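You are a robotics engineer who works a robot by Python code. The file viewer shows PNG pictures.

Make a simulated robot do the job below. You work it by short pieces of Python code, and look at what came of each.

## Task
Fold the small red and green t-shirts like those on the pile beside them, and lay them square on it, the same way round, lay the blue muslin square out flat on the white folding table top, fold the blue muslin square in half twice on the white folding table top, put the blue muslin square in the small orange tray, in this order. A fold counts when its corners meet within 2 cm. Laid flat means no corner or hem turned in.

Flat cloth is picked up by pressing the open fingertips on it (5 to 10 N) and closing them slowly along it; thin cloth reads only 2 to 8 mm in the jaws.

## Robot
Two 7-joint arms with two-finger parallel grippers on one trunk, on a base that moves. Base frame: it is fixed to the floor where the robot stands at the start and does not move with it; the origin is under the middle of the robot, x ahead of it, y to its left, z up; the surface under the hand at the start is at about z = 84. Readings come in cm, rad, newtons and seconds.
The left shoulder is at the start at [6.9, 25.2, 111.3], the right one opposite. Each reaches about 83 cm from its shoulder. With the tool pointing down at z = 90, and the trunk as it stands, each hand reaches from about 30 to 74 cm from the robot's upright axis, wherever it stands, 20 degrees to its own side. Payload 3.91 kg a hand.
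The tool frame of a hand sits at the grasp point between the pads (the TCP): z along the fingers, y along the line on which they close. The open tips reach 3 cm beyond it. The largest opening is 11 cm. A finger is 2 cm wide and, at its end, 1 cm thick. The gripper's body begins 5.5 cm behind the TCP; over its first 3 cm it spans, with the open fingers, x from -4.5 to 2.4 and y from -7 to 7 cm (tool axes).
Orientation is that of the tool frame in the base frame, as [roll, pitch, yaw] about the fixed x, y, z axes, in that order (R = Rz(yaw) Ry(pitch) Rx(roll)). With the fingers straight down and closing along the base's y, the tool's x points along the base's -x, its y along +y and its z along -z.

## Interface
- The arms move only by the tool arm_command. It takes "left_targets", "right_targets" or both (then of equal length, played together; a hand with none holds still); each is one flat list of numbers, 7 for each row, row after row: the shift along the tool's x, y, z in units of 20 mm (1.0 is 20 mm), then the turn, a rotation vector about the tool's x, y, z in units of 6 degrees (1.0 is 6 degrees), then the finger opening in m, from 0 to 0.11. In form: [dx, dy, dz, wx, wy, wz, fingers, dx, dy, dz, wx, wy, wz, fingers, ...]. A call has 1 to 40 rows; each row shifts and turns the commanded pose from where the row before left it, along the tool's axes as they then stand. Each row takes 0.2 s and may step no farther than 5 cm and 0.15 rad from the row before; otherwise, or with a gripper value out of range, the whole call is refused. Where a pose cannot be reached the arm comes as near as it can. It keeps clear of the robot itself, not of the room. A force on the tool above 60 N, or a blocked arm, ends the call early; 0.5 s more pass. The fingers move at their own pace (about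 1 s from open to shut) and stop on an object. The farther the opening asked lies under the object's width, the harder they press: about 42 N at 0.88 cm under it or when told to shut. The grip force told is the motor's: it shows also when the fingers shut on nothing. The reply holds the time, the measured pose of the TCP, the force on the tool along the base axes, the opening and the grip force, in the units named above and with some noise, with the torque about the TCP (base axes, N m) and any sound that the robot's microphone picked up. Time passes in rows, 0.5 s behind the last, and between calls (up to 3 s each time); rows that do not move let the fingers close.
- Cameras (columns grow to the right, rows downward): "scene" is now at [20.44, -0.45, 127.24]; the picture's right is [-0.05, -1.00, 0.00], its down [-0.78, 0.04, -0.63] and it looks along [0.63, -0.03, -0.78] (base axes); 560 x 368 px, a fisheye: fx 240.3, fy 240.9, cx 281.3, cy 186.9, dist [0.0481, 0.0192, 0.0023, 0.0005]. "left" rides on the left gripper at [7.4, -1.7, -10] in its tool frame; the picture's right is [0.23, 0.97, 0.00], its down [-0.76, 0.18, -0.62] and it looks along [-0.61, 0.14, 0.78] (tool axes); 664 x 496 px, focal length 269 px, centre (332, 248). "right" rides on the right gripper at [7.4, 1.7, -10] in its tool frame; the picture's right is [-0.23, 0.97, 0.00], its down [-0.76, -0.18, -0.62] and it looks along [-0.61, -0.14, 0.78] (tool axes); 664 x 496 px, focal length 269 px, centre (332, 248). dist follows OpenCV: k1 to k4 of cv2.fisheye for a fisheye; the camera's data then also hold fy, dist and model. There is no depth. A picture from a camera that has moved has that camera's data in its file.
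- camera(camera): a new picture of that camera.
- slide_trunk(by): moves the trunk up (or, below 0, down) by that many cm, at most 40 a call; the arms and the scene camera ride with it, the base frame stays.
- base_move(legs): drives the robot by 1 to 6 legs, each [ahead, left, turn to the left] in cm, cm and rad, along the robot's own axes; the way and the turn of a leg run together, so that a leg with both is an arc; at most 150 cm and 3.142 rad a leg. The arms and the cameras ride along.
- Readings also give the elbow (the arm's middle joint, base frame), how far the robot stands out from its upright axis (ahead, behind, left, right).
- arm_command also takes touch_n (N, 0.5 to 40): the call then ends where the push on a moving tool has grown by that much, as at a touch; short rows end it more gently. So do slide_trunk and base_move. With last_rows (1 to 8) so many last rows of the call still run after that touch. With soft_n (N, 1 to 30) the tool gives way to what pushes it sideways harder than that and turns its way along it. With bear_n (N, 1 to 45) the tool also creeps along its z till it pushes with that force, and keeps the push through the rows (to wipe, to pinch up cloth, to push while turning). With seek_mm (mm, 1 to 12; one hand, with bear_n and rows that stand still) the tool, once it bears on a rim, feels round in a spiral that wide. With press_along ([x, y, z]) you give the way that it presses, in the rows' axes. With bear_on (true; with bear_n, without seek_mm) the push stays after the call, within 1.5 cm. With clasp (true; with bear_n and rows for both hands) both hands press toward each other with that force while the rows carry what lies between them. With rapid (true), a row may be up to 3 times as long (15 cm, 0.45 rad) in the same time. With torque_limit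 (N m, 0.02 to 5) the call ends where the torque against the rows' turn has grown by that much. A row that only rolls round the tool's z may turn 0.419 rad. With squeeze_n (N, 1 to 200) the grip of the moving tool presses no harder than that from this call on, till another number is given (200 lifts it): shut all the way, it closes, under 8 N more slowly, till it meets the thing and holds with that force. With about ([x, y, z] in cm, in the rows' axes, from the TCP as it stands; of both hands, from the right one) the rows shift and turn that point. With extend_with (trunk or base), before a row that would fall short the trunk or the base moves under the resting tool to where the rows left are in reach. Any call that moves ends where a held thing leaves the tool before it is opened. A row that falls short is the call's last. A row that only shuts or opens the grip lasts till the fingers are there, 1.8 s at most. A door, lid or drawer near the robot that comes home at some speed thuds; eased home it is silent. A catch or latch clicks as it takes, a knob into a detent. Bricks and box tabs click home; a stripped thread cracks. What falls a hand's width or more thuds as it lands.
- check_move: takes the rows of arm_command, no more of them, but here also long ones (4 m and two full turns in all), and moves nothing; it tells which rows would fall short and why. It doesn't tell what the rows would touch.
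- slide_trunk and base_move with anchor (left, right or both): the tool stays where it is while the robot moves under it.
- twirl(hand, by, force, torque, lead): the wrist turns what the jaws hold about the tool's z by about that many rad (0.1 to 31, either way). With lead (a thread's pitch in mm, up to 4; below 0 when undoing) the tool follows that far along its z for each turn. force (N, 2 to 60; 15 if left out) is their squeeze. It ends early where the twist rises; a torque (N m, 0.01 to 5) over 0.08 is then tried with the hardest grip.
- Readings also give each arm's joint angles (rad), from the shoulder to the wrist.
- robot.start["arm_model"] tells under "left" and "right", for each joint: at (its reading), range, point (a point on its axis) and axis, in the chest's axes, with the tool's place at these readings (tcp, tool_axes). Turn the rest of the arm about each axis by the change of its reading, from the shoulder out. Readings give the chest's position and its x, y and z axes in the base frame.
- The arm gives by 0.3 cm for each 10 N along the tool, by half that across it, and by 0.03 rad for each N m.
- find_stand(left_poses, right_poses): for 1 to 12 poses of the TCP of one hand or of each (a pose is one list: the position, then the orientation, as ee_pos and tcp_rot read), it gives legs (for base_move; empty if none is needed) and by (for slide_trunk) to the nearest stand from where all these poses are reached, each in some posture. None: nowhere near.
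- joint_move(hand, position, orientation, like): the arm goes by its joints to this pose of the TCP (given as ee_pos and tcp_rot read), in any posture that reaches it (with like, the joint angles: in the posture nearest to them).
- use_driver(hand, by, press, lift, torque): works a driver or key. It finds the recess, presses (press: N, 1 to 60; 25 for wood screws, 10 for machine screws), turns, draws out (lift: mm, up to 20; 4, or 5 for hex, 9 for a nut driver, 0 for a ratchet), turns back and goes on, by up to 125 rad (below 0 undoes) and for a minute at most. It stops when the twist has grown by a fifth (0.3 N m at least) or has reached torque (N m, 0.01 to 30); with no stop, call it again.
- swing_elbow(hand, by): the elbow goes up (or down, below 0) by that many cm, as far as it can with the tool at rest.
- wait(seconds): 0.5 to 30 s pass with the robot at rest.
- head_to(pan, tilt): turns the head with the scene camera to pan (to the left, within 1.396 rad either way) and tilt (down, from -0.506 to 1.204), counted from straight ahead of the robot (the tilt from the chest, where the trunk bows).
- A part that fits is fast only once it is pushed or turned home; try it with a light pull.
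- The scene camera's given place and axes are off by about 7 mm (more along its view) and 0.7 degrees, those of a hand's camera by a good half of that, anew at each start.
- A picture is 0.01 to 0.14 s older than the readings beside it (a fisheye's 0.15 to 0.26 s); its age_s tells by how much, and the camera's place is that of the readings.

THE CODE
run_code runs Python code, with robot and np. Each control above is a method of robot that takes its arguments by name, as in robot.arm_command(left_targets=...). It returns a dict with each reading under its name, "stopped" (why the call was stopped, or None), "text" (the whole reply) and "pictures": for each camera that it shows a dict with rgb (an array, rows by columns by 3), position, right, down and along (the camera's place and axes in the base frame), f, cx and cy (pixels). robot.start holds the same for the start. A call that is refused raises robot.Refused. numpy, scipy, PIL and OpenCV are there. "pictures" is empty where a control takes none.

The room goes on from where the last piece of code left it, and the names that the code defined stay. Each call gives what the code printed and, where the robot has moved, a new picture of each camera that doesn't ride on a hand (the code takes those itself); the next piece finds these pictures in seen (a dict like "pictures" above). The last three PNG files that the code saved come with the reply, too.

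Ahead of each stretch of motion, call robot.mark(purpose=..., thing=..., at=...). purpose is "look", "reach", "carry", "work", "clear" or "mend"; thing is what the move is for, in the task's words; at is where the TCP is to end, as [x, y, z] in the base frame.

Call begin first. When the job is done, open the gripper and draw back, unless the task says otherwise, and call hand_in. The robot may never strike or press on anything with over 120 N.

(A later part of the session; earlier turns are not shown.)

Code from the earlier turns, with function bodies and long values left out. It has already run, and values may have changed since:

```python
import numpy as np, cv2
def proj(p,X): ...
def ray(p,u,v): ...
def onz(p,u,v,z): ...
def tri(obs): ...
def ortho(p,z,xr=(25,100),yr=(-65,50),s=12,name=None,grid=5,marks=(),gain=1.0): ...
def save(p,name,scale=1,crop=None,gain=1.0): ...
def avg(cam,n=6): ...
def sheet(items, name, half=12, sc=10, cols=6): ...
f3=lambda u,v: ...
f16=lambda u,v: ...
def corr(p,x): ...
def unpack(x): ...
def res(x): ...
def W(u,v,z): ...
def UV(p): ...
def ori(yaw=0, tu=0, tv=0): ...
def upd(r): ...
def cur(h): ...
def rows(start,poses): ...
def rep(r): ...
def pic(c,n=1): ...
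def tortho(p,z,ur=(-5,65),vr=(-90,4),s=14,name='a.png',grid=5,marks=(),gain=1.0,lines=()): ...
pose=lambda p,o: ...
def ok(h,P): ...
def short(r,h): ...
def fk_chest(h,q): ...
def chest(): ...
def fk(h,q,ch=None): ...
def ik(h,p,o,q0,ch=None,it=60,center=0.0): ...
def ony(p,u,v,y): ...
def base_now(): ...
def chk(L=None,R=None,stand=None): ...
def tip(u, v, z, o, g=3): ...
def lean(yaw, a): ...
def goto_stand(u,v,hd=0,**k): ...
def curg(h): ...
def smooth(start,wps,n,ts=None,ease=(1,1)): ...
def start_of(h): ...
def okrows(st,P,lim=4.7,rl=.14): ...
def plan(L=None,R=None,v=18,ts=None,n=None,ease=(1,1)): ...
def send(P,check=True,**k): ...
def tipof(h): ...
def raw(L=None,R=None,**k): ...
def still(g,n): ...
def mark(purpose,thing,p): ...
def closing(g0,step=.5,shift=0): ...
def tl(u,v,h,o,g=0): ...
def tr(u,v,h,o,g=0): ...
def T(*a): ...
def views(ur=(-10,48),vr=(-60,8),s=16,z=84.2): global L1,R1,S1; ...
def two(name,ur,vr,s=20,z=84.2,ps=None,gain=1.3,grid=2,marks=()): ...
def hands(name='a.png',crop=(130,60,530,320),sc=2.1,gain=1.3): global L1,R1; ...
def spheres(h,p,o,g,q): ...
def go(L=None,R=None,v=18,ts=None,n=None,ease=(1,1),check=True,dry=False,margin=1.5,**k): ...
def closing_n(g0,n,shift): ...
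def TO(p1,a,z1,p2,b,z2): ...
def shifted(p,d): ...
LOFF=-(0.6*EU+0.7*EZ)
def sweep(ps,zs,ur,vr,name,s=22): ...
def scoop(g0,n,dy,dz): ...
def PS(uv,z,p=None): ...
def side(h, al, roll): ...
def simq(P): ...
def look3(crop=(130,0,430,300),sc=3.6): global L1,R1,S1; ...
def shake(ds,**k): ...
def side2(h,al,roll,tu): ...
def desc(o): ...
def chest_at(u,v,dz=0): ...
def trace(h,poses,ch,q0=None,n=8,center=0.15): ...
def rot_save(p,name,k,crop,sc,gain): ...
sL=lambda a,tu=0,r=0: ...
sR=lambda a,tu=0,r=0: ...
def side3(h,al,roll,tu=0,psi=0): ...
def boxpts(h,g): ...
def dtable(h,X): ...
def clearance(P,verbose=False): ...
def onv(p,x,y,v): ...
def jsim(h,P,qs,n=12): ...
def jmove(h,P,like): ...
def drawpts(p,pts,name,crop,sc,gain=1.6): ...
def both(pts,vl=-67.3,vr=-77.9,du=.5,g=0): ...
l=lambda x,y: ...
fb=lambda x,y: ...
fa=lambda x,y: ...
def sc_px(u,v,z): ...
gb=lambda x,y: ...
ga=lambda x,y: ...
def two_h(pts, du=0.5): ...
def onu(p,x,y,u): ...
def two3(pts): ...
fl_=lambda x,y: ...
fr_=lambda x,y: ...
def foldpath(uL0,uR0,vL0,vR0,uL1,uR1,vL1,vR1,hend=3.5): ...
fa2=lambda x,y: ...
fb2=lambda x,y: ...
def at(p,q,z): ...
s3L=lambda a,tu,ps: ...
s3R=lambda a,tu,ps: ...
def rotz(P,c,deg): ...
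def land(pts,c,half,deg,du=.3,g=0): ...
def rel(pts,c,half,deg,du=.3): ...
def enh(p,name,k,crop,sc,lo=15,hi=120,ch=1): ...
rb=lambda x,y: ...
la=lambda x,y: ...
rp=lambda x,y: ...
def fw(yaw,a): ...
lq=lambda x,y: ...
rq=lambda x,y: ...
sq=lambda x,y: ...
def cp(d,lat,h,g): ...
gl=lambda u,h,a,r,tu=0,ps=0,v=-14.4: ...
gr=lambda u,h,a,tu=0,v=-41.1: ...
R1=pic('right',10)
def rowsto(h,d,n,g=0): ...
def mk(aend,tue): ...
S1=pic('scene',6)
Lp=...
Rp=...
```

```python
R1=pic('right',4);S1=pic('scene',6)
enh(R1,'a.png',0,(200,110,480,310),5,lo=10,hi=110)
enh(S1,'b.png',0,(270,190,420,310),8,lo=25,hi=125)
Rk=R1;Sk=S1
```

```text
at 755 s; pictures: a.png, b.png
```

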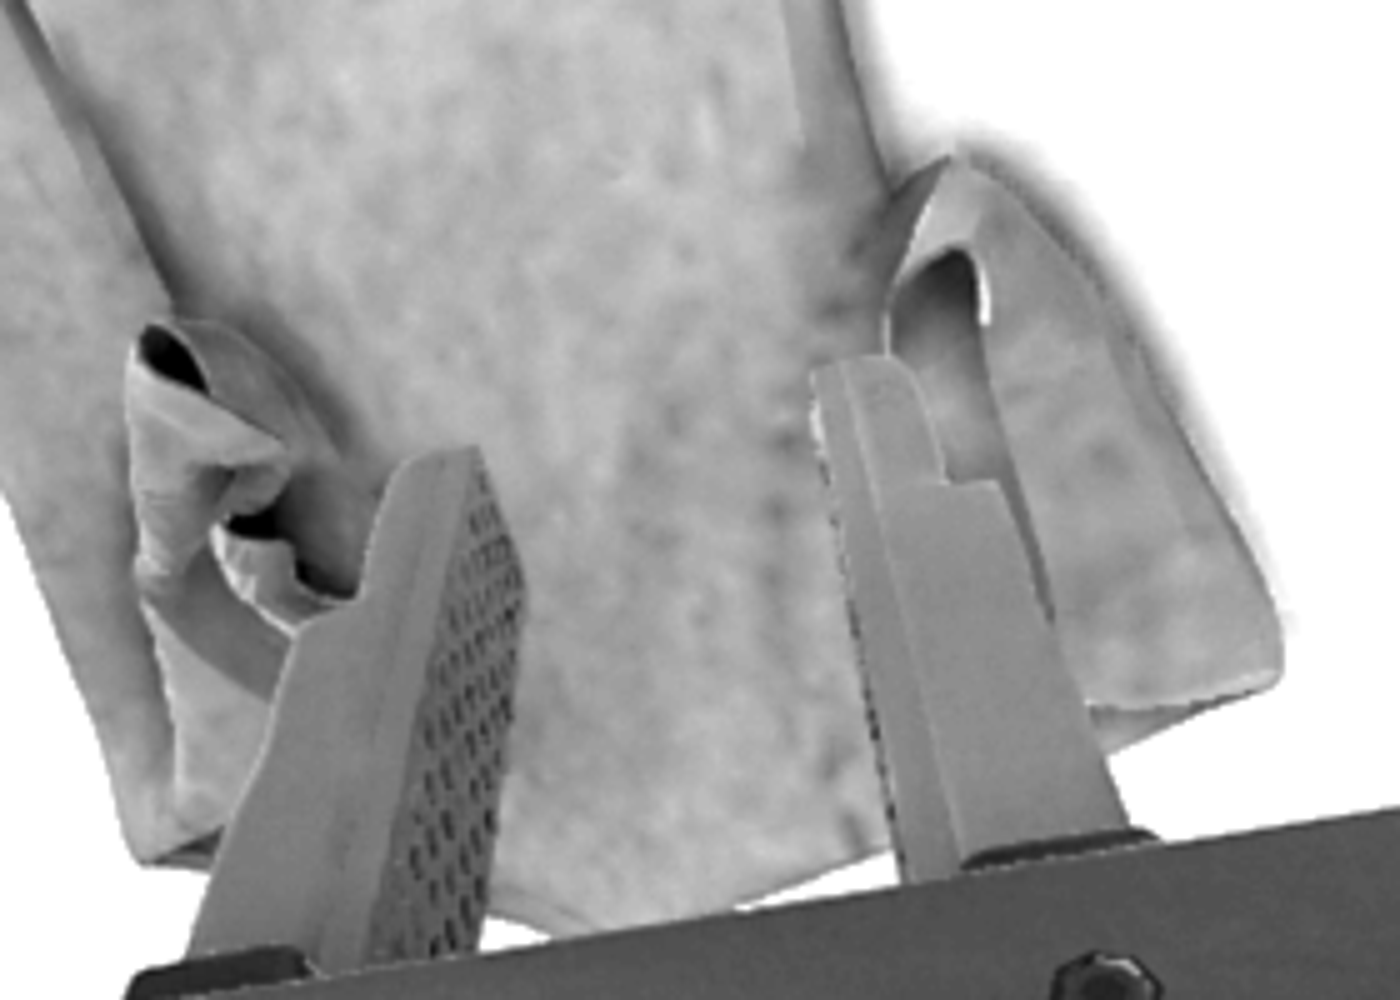

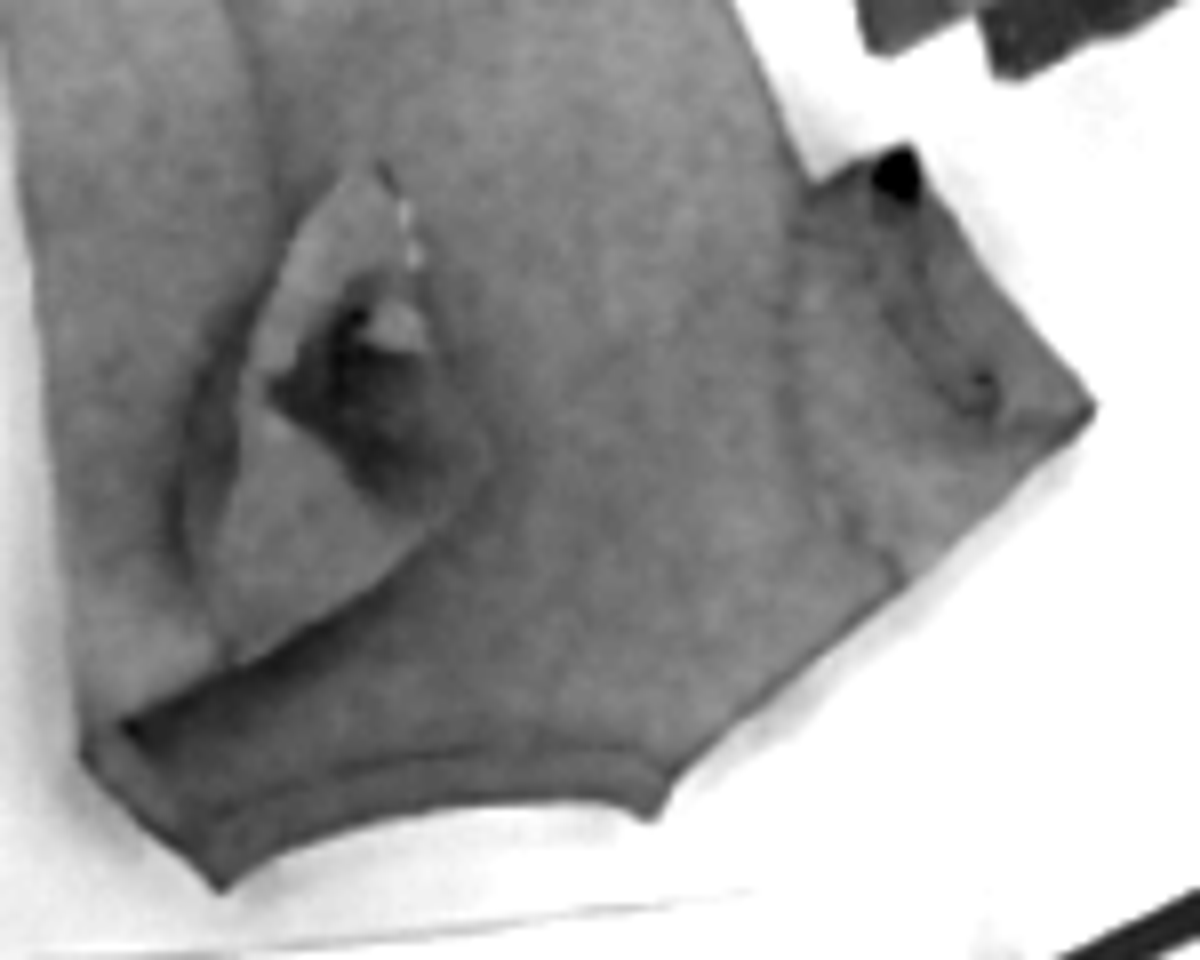

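```python
mark('reach','green t-shirt: right hem corner and right sleeve',tr(38.6,-41,1,sR(0,16,-178),4.2))
goto_stand(-28.3,-35,anchor='both')
print(tipof('left'),tipof('right'))
S1=pic('scene',5);tortho(S1,84.2,name='d.png',ur=(-6,48),vr=(-62,-8),s=18,gain=1.3)
enh(S1,'b.png',0,(190,190,400,320),6,lo=25,hi=125)
```

```text
t=758.7 stop=None
 l pos [63.59 15.43 96.39] uv [ 32.18 -25.49] F [ 0.2 -0.8 -0.4] open 2.90 grip 0 elbow [ 39.2  41.3 110.1]
 r pos [49.23 -4.15 95.51] uv [ 16.47 -44.  ] F [-0.3 -0.8 -0.5] open 3.50 grip 0 elbow [ 39.81 -41.71 114.69]
 base [3.87, 2.04, 0.078] chest [8.92, 2.32, 112.44]
stand [-28.34 -34.61] 0.39907080202042067
[ 32.94 -25.91  93.52] [ 17.04 -42.87  92.79]
at 759 s; pictures: scene, d.png, b.png
```

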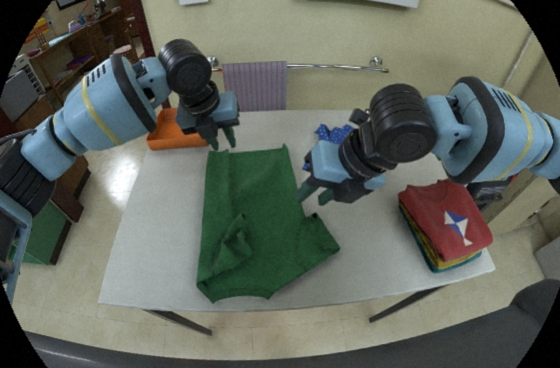

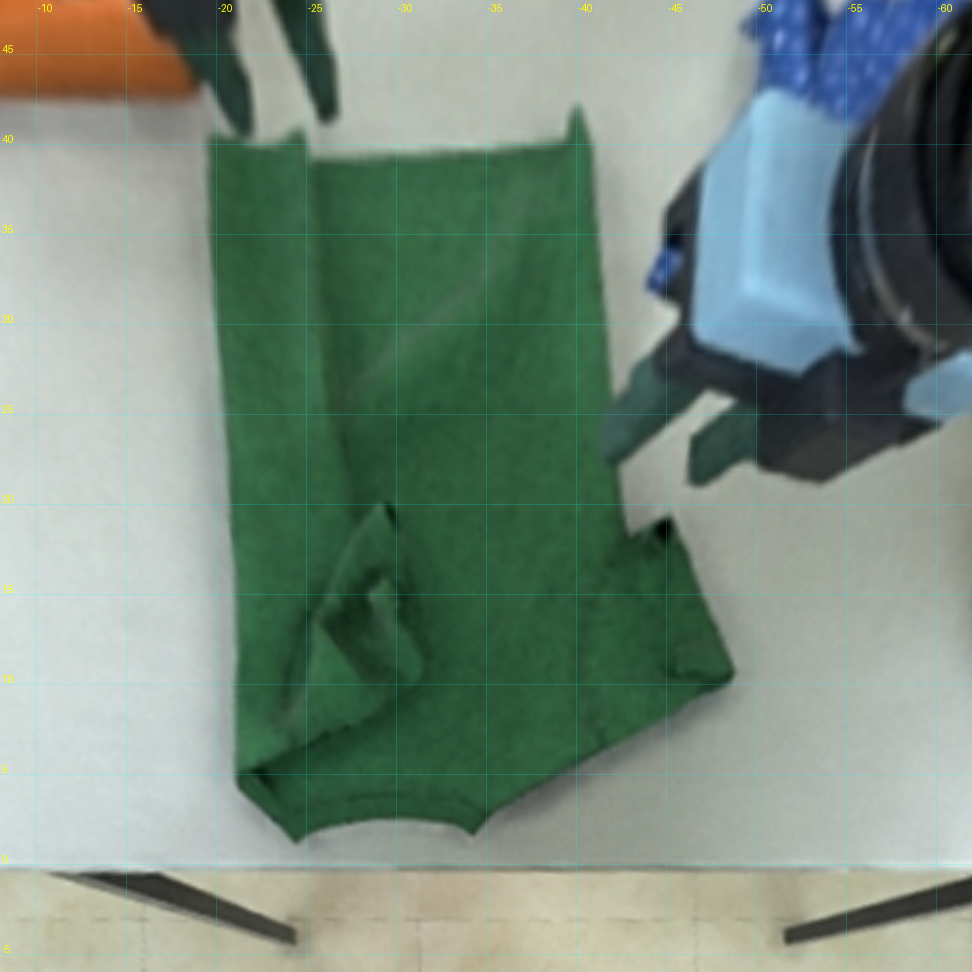

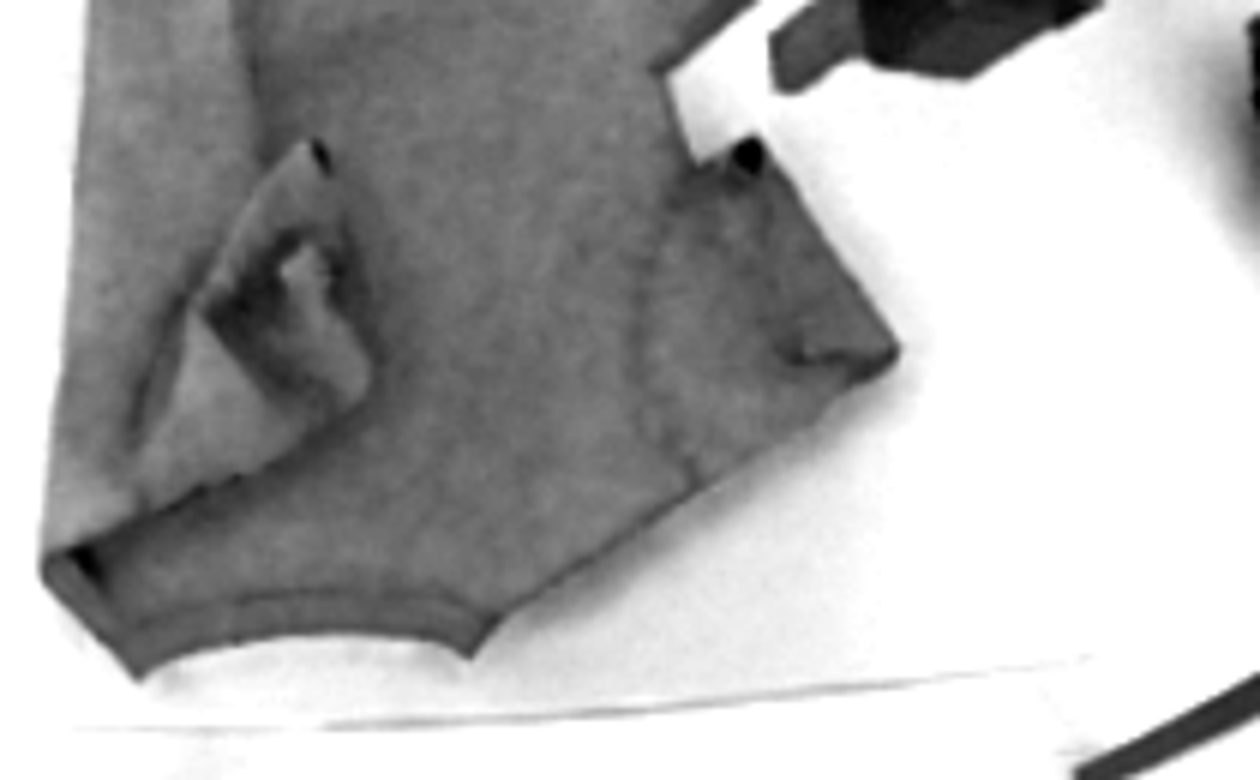

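```python
Sk2=S1
for n,a,b in [('ridge',(302.75,238.75),(222.8,241.7)),('Lcuff low',(315.6,210),(241.3,213.7)),('Lcuff top',(331.5,248),(252.3,253.5)),('Lcuff bump',(319.5,230.5),(240.5,235)),('Rcuff low',(383.1,208.5),(315.3,213)),('Rfold top',(407.1,241),(340,248.7)),('Rcuff top',(393,240),(322.5,248.7)),('HSP L',(297.6,301.5),(213.3,303.5)),('HSP R',(351.8,293),(268.5,300)),('armpit',(371.5,214),(306.5,217.5)),('shoulder L',(280,284),(196.7,285))]:
    x,e=T((Sk,*a),(Sk2,*b));print(n,np.round(x-[0,0,83.7],1),e)
print(T((Sk2,315.3,213),(Rk,391,160)),T((Sk2,340,248.7),(Rk,456,245)))
for h in (1,1.5,2,2.5): print(h,[at(Rk,q,83.7+h) for q in [(397,175),(402,200),(410,230),(378,178),(440,200),(456,240)]])
```

```text
ridge [ 12.  -26.4   3.2] [0.04 0.04]
Lcuff low [ 18.1 -29.8   3.3] [0.02 0.02]
Lcuff top [ 10.1 -31.8   1.9] [0.06 0.06]
Lcuff bump [ 13.2 -29.7   3.4] [0.05 0.05]
Rcuff low [ 17.4 -44.6   3. ] [0.04 0.04]
Rfold top [ 10.1 -48.7   1. ] [0.03 0.03]
Rcuff top [ 10.4 -45.1   1.6] [0.12 0.12]
HSP L [  1.1 -24.5   0. ] [0.04 0.04]
HSP R [  1.4 -34.4   0.4] [0.04 0.04]
armpit [ 18.4 -43.2  -0.3] [0.13 0.13]
shoulder L [  4.2 -21.6   1.5] [0.03 0.03]
(array([ 18.07, -44.8 ,  85.81]), array([0.01, 0.01])) (array([ 10.43, -49.  ,  84.01]), array([0.07, 0.07]))
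1 [array([ 16.7, -44.9]), array([ 14.7, -45.1]), array([ 12.1, -45.6]), array([ 16.6, -43.4]), array([ 14.6, -47.9]), array([ 11.2, -49.1])]
1.5 [array([ 16.8, -45. ]), array([ 14.9, -45.2]), array([ 12.3, -45.7]), array([ 16.7, -43.5]), array([ 14.7, -48. ]), array([ 11.5, -49.1])]
2 [array([ 16.9, -45.1]), array([ 15. , -45.3]), array([ 12.5, -45.8]), array([ 16.8, -43.7]), array([ 14.9, -48. ]), array([ 11.7, -49.1])]
2.5 [array([ 17.1, -45.2]), array([ 15.2, -45.5]), array([ 12.8, -45.9]), array([ 17. , -43.8]), array([ 15.1, -48.1]), array([ 12. , -49.1])]
at 759 s; pictures: none, as the robot has not moved
```

```python
Lp=[tl(22,-23.5,7,sL(-5,12,-178),1),tl(14.3,-23.2,4.2,sL(-14,10,-178),0),tl(13.4,-24.6,2.1,sL(-16,10,-178),0),tl(13.4,-28.5,1.6,sL(-14,10,-178),0),tl(13.6,-33.5,1.35,sL(-8,10,-178),0),tl(13.8,-36,3.2,sL(8,10,-178),1.2),tl(14.3,-39,5,sL(26,9,-178),2.6),tl(14.6,-42.3,4.6,sL(38,8,-178),3)]
Rp=[tr(24,-43,9,sR(16,14,-178),3.8),tr(30,-42.5,9,sR(10,15,-178),4.2),tr(33,-42.2,8.5,sR(7,16,-178),4.2),tr(35,-42,8,sR(4,16,-178),4.2),tr(36.3,-41.8,7.5,sR(2,16,-178),4.2),tr(36.8,-41.7,7.2,sR(1,16,-178),4.2),tr(37,-41.6,7,sR(0,16,-178),4.2),tr(37.1,-41.5,6.8,sR(0,16,-178),4.2)]
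mark('work','green t-shirt: smooth the left sleeve down',Lp[4])
go(L=Lp,R=Rp,ts=None,v=14,dry=True,margin=1.2)
```

```text
fingers to table min 1.14 end [3.05 6.59]
clear min 3.5 at row 13/21, end 5.8; body over table 6.5
  every row is in reach
at 759 s; pictures: scene
```

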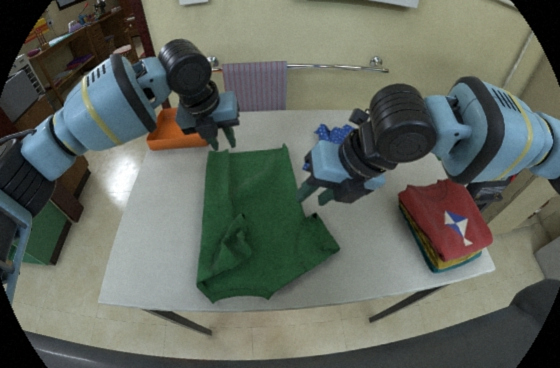

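```python
go(L=Lp,R=Rp,v=13,margin=1.2)
views(ur=(-6,48),vr=(-62,-8),s=18)
```

```text
fingers to table min 1.14 end [3.05 6.59]
clear min 3.4 at row 14/22, end 5.8; body over table 6.5
t=763.4 stop=None
 l pos [46.79 -0.77 91.41] uv [ 14.27 -40.46] F [ 0.5 -0.9 -0.3] open 3.02 grip 0 elbow [ 38.2   40.81 103.  ]
 r pos [68.75 -0.39 93.53] uv [ 36.21 -41.63] F [-0.5 -1.  -0.4] open 4.10 grip 0 elbow [ 45.68 -25.8  114.93]
 base [3.87, 2.03, 0.078] chest [8.93, 2.27, 112.46]
 rows 22
at 763 s; pictures: scene, d.png, a.png
```

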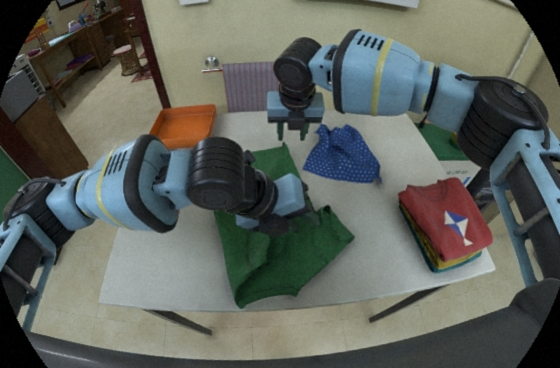

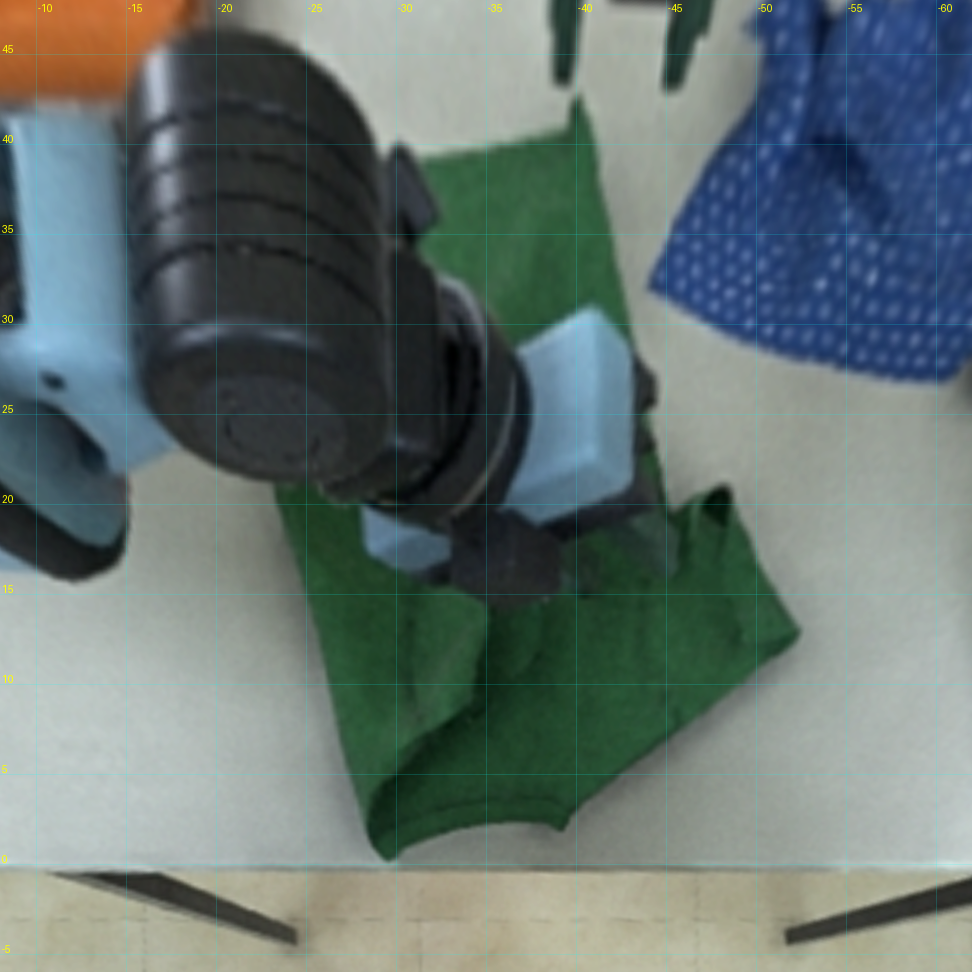

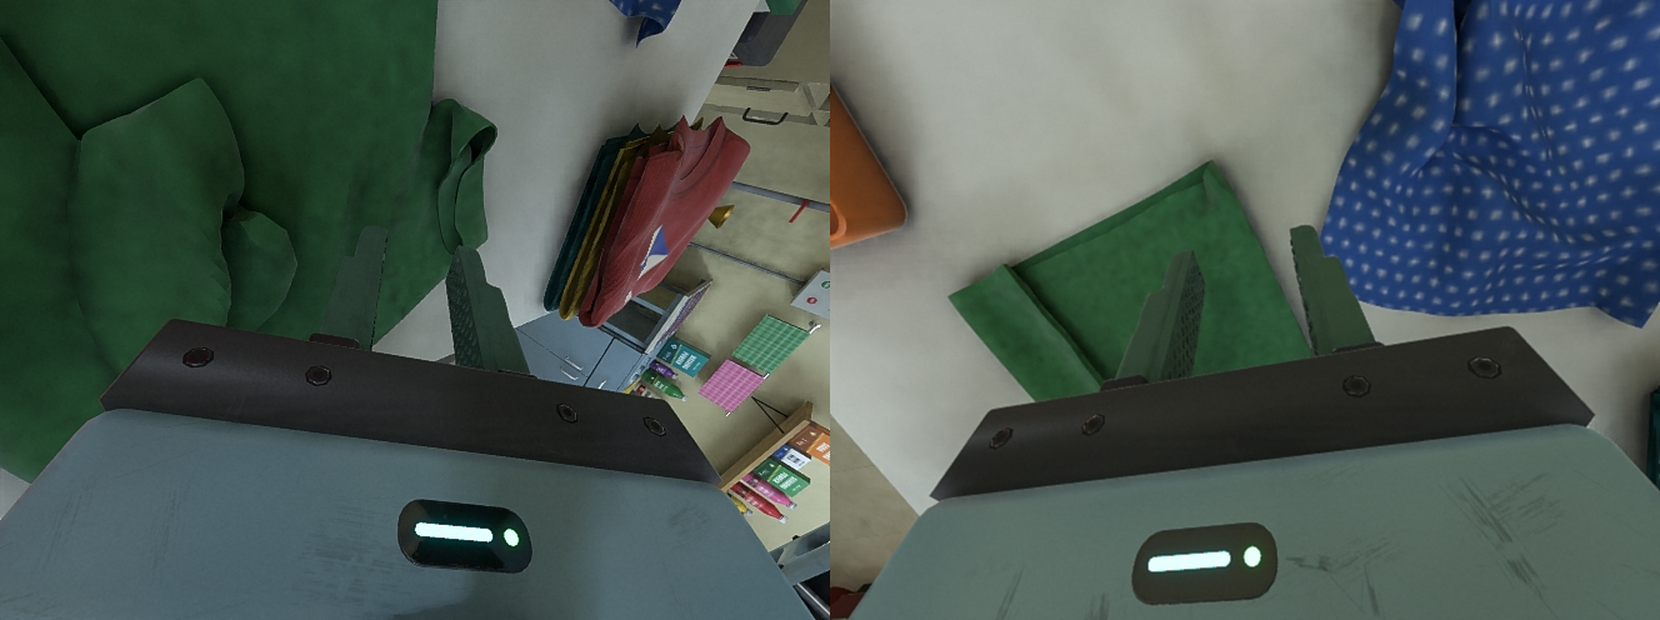

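```python
S1=pic('scene',6);L1=pic('left',3);R1=pic('right',3)
enh(S1,'b.png',0,(205,190,375,320),7,lo=20,hi=115)
tortho(R1,84.6,ur=(24,48),vr=(-50,-14),s=24,name='d.png',grid=2,gain=1.5)
tortho(L1,85.6,ur=(0,28),vr=(-56,-22),s=28,name='a.png',grid=2,gain=2.0)
```

```text
at 763 s; pictures: b.png, d.png, a.png
```

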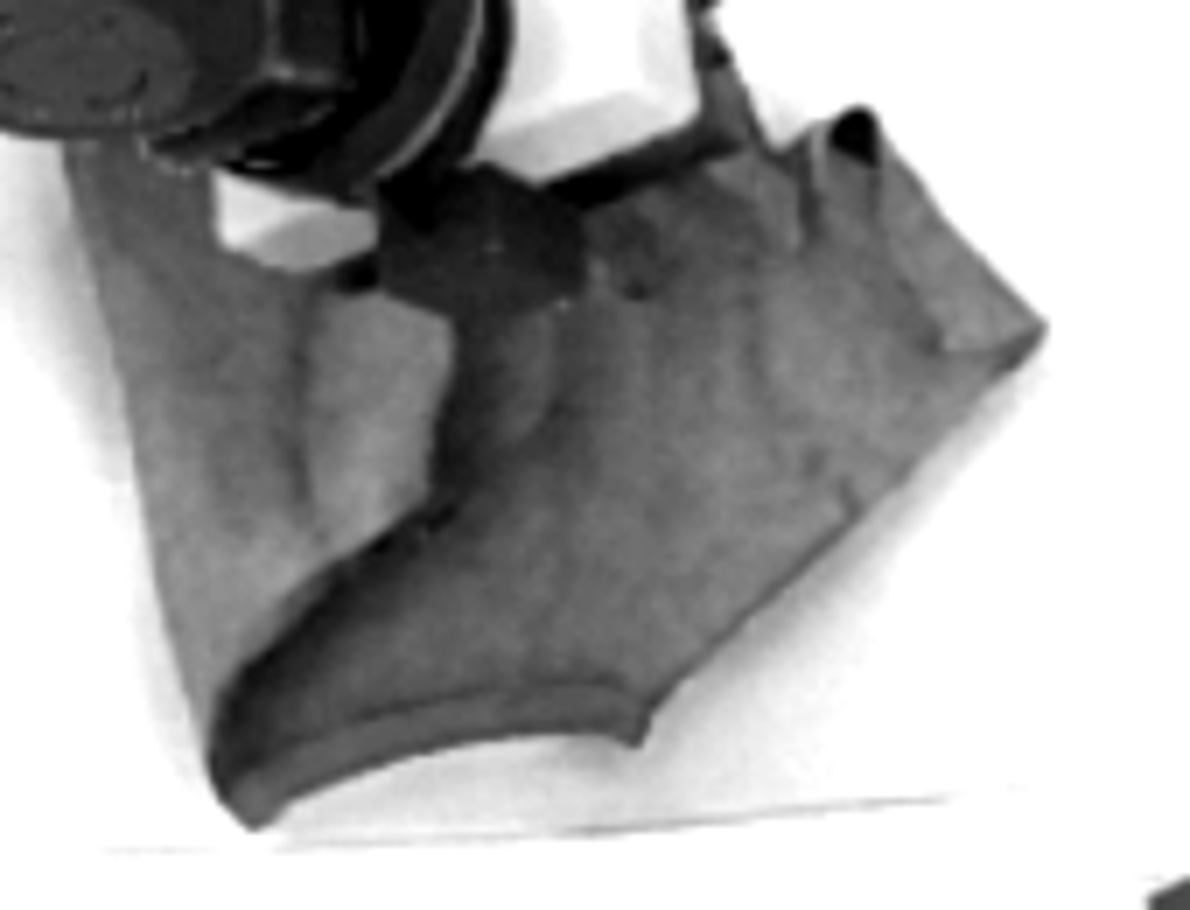

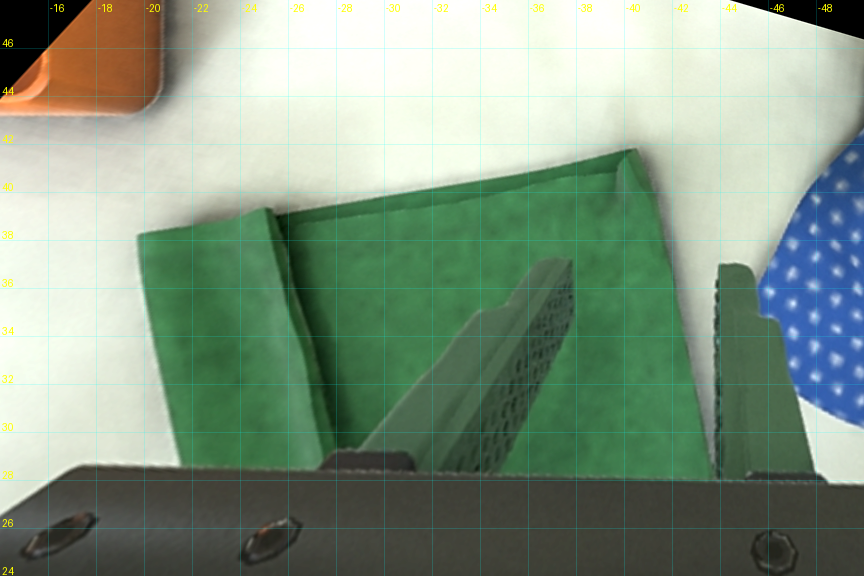

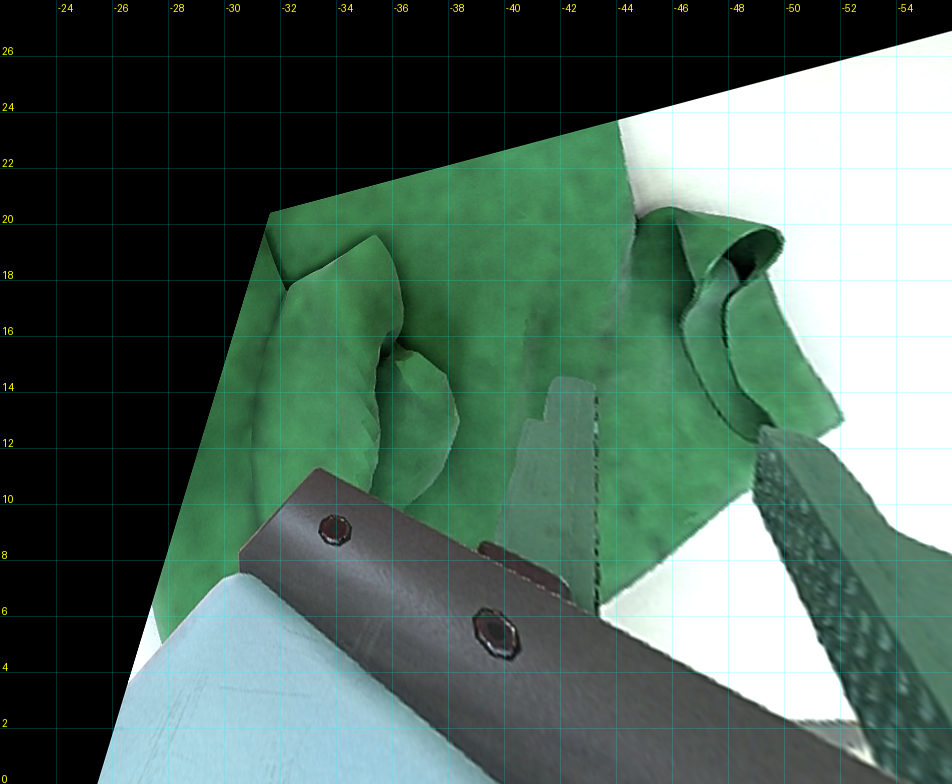

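```python
print('LOFF',LOFF, 'cam',UV(L1['position']),L1['position'][2]-84.4)
sweep([S1,shifted(L1,LOFF)],[84.7,85.4,86.1],(8,24),(-56,-42),'a.png',s=30)
enh(L1,'b.png',0,(300,50,430,230),6,lo=10,hi=100)
```

```text
LOFF [-0.6  -0.04 -0.7 ] cam [ 20.26 -32.67] 14.87737727185258
at 763 s; pictures: a.png, b.png
```

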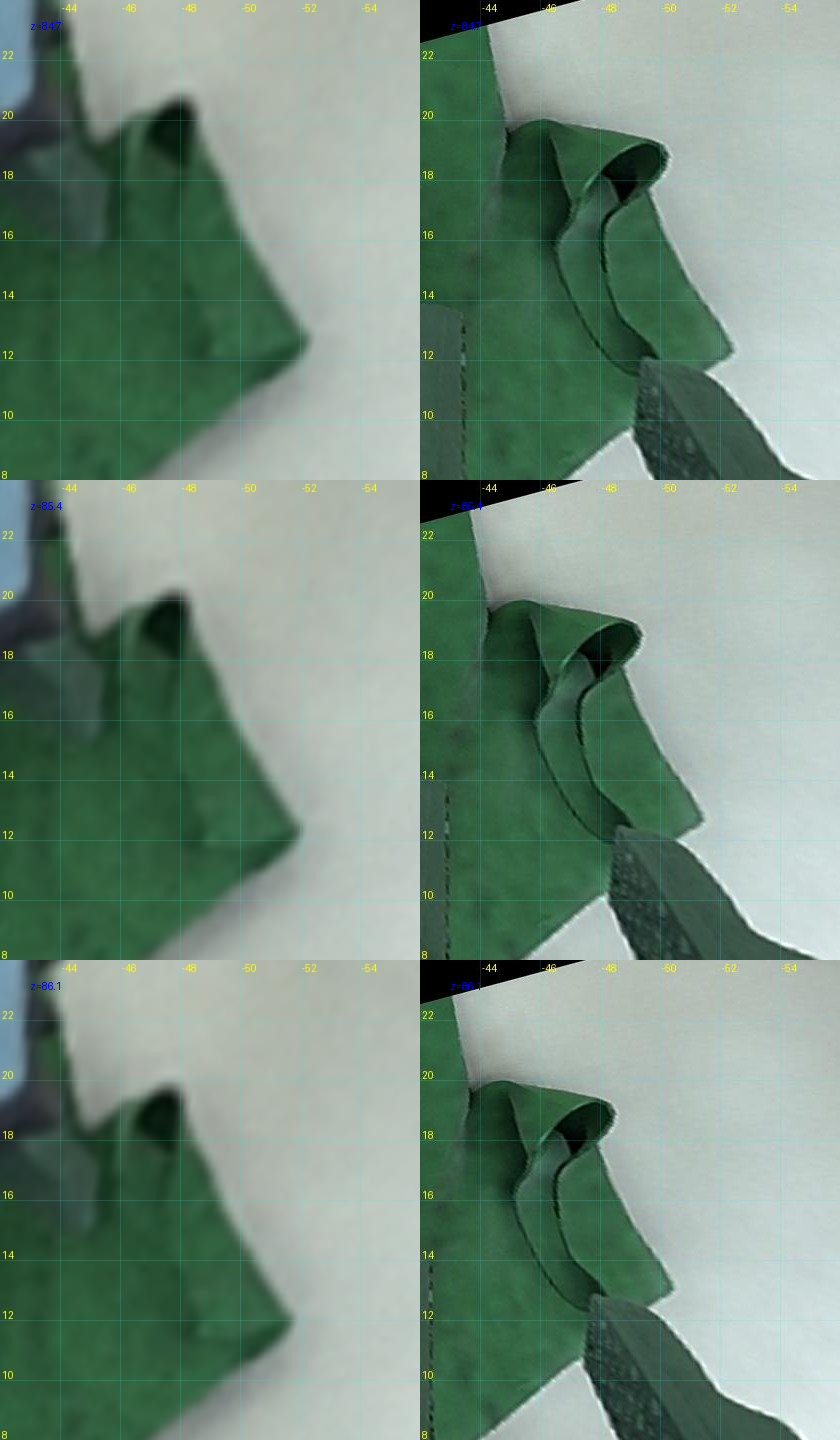

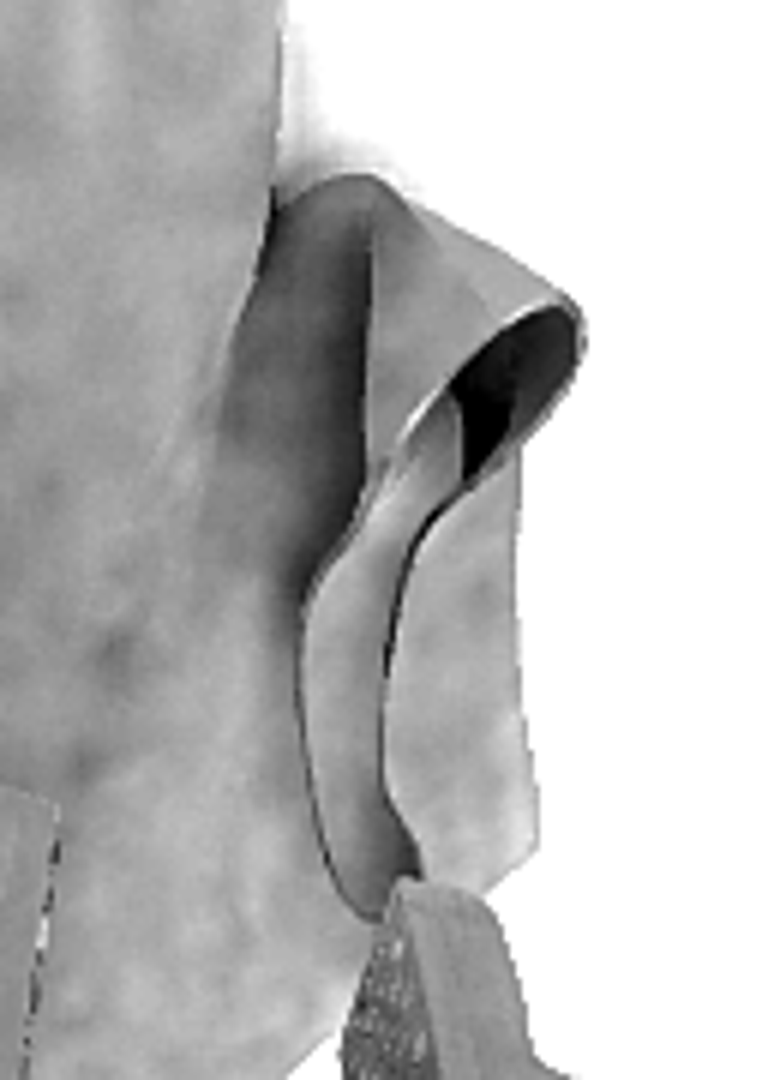

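```python
oR=side3('right',0,-178,16,-11)
Rp=[tr(38.9,-41.8,3.5,oR,4.2),tr(39.5,-41.8,.9,oR,4.2)]
for al,tu,ps in [(0,14,15),(4,14,15),(8,14,15),(4,8,15),(4,20,15)]:
    oL=side3('left',al,-178,tu,ps);print('--',al,tu,ps,desc(oL))
    try: go(L=[tl(15,-47.5,4.5,side3('left',al+10,-178,tu,ps),2.8),tl(15.2,-48.9,1.4,oL,2.6)],R=Rp,dry=True,margin=-5)
    except Exception as e: print(e)
```

```text
-- 0 14 15 x[0.93 0.28 0.24] y[ 0.29 -0.96  0.01] z[ 0.23  0.06 -0.97]
fingers to table min 0.69 end [1.24 0.69]
clear min -0.1 at row 8/8, end -0.1; body over table 6.9
  every row is in reach
-- 4 14 15 x[0.93 0.28 0.24] y[ 0.27 -0.96  0.08] z[ 0.25 -0.   -0.97]
fingers to table min 0.69 end [1.09 0.69]
clear min 0.9 at row 7/7, end 0.9; body over table 6.9
  every row is in reach
-- 8 14 15 x[0.93 0.28 0.24] y[ 0.26 -0.96  0.14] z[ 0.27 -0.07 -0.96]
fingers to table min 0.69 end [0.93 0.69]
clear min 1.9 at row 7/7, end 1.9; body over table 6.9
  every row is in reach
-- 4 8 15 x[0.95 0.29 0.14] y[ 0.28 -0.96  0.07] z[ 0.15 -0.03 -0.99]
fingers to table min 0.69 end [1.19 0.69]
clear min -0.8 at row 7/7, end -0.8; body over table 7.0
  every row is in reach
-- 4 20 15 x[0.9  0.28 0.34] y[ 0.27 -0.96  0.08] z[ 0.35  0.02 -0.94]
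fingers to table min 0.69 end [0.98 0.69]
clear min 2.1 at row 8/8, end 2.1; body over table 6.8
  every row is in reach
at 763 s; pictures: scene
```

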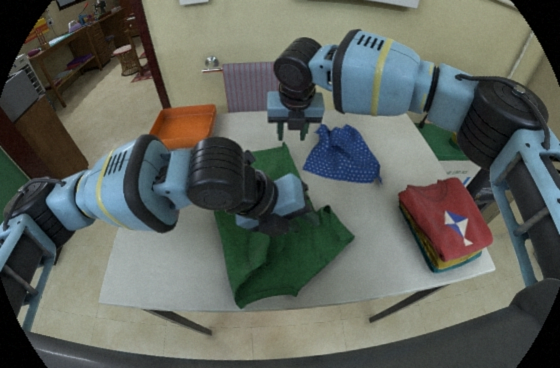

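```python
oL=side3('left',5,-178,19,20)
mark('reach','green t-shirt: right hem corner and right sleeve',tr(39.6,-41.8,.4,oR,4.2))
go(L=[tl(14.5,-47.3,4.3,side3('left',17,-178,16,14),2.8),tl(14.9,-48.8,1.3,oL,2.6)],R=Rp,margin=1.2)
raw(L=still(2.6,6)+closing_n(2.6,7,-.7),R=still(4.2,6)+closing_n(4.2,7,-1),bear_n=6)
print(tipof('left'),tipof('right'))
views(ur=(-6,48),vr=(-62,-8),s=18)
```

```text
fingers to table min 0.69 end [0.86 0.69]
clear min 2.5 at row 8/8, end 2.5; body over table 6.8
t=765.5 stop=None
 l pos [46.99 -9.19 88.68] uv [ 13.88 -48.87] F [ 0.  -1.  -0.4] open 2.73 grip 0 elbow [ 41.3   20.82 107.51]
 r pos [71.32 -0.42 87.58] uv [ 38.77 -41.85] F [-0.4 -0.6 -0.5] open 4.10 grip 0 elbow [ 46.   -24.39 111.1 ]
 base [3.87, 2.03, 0.078] chest [8.94, 2.3, 112.39]
 rows 8
t=768.7 stop=None
 l pos [46.99 -8.41 87.65] uv [ 13.93 -48.09] F [ 0.3 -2.5  6.5] open 0.17 grip 43 elbow [ 41.39  21.59 106.9 ]
 r pos [71.05  1.61 87.05] uv [ 38.64 -39.8 ] F [-0.2 -1.2  4.8] open 0.23 grip 35 elbow [ 45.99 -22.72 110.51]
 base [3.86, 2.03, 0.078] chest [8.86, 2.29, 112.4]
 tips [ 14.95 -48.03  84.83] [ 39.48 -39.65  84.17]
[ 14.95 -48.03  84.83] [ 39.48 -39.65  84.17]
at 769 s; pictures: scene, d.png, a.png
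```

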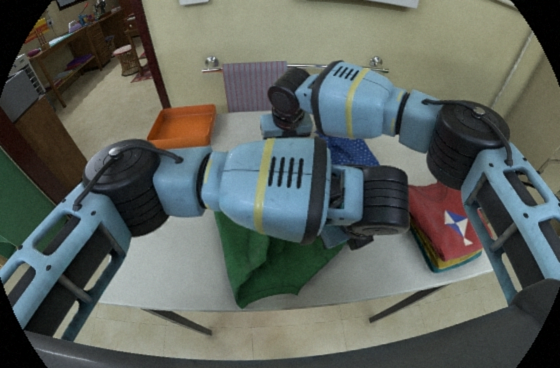

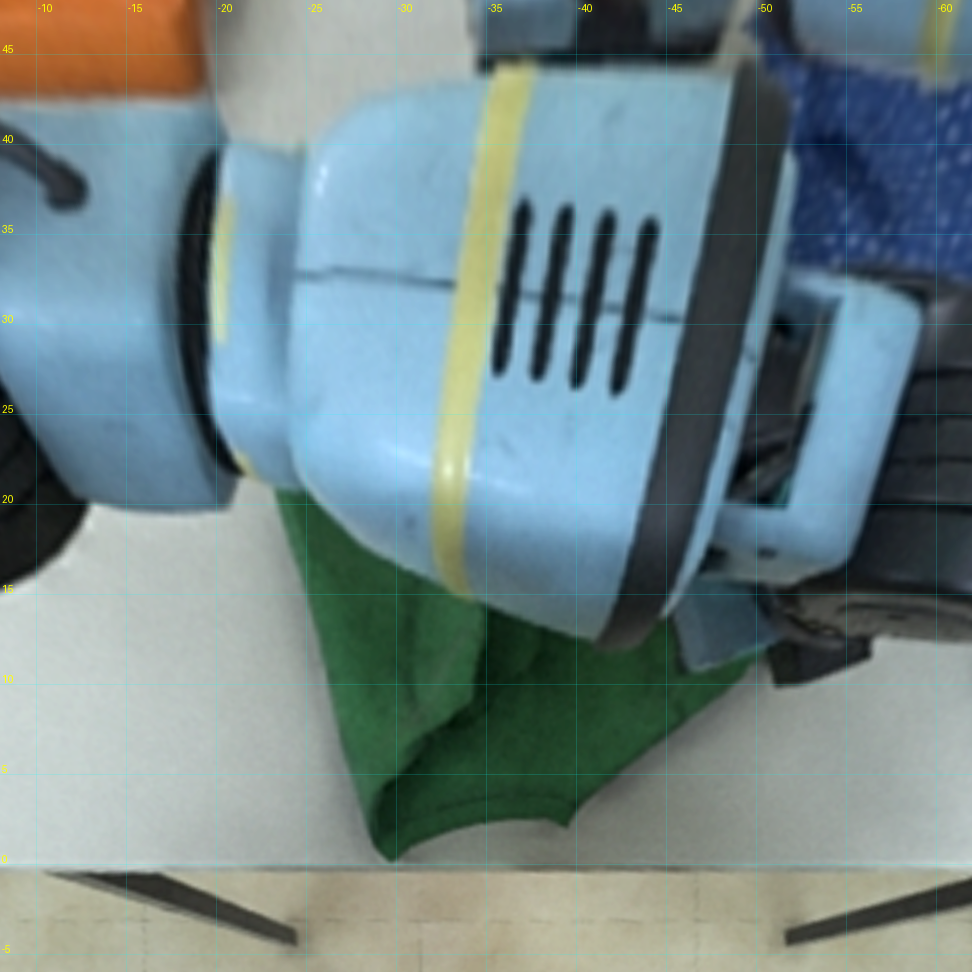

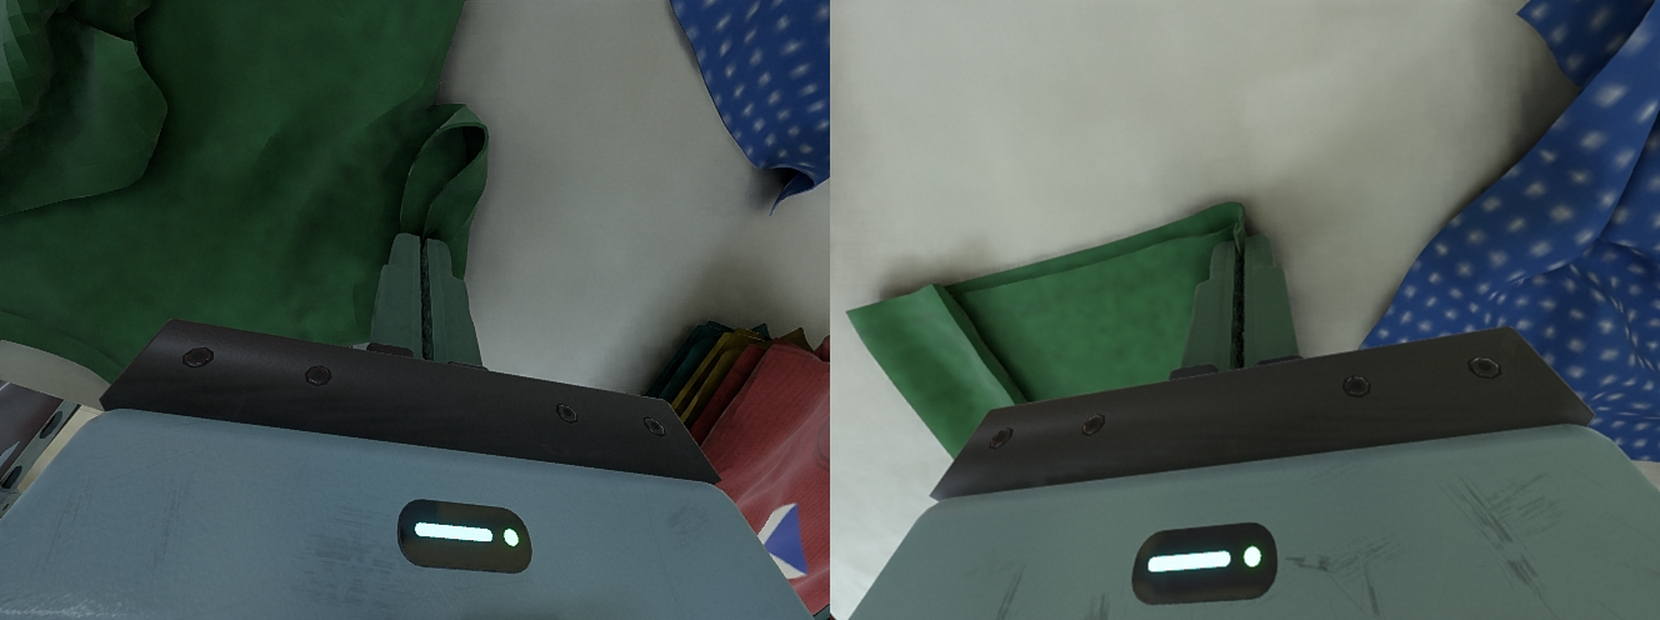

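```python
def SF(s,t,du=0,dv=0,a=np.radians(11.3)): return (1.1+s*np.cos(a)-t*np.sin(a)+du,-34.4+s*np.sin(a)+t*np.cos(a)+dv)
Lp=[tl(*SF(s,t,.9),h,side3('left',a,-178,tu,ps),0) for s,t,h,a,tu,ps in [(10.3,-15.2,4.5,12,18,18),(10.6,-12.5,9.3,20,15,16),(10.7,-7,11.4,28,12,14),(10.6,-1.5,9.8,34,10,12),(10.5,2.4,6.4,39,9,11),(10.5,4.0,3.9,40,8,11)]]
Rp=[tr(*SF(36.3,t,.4,-.3),h,side3('right',a,-178,tu,-11),0) for t,h,a,tu in [(-11.8,2.3,-1,16),(-10.1,4,-3,17),(-7.5,4.8,-6,18),(-5.3,4.2,-9,19),(-4.1,3.1,-11,19),(-3.5,2.2,-12,19)]]
mark('work','green t-shirt: fold the right side in',Lp[-1])
go(L=Lp,R=Rp,v=14,margin=1.2)
views(ur=(-6,48),vr=(-62,-8),s=18)
```

```text
fingers to table min 0.57 end [3.24 1.78]
clear min 2.2 at row 2/14, end 9.9; body over table 5.4
t=771.9 stop=None
 l pos [42.34 12.95 90.48] uv [ 10.81 -26.45] F [ 0.6 -1.  -0.7] open 0.15 grip 42 elbow [ 27.8  53.4 102. ]
 r pos [68.57 10.73 88.42] uv [ 36.82 -30.53] F [-0.6 -0.9 -0.3] open 0.23 grip 34 elbow [ 44.1  -11.82 111.01]
 base [3.87, 2.03, 0.078] chest [8.91, 2.33, 112.52]
 rows 14
at 772 s; pictures: scene, d.png, a.png
```

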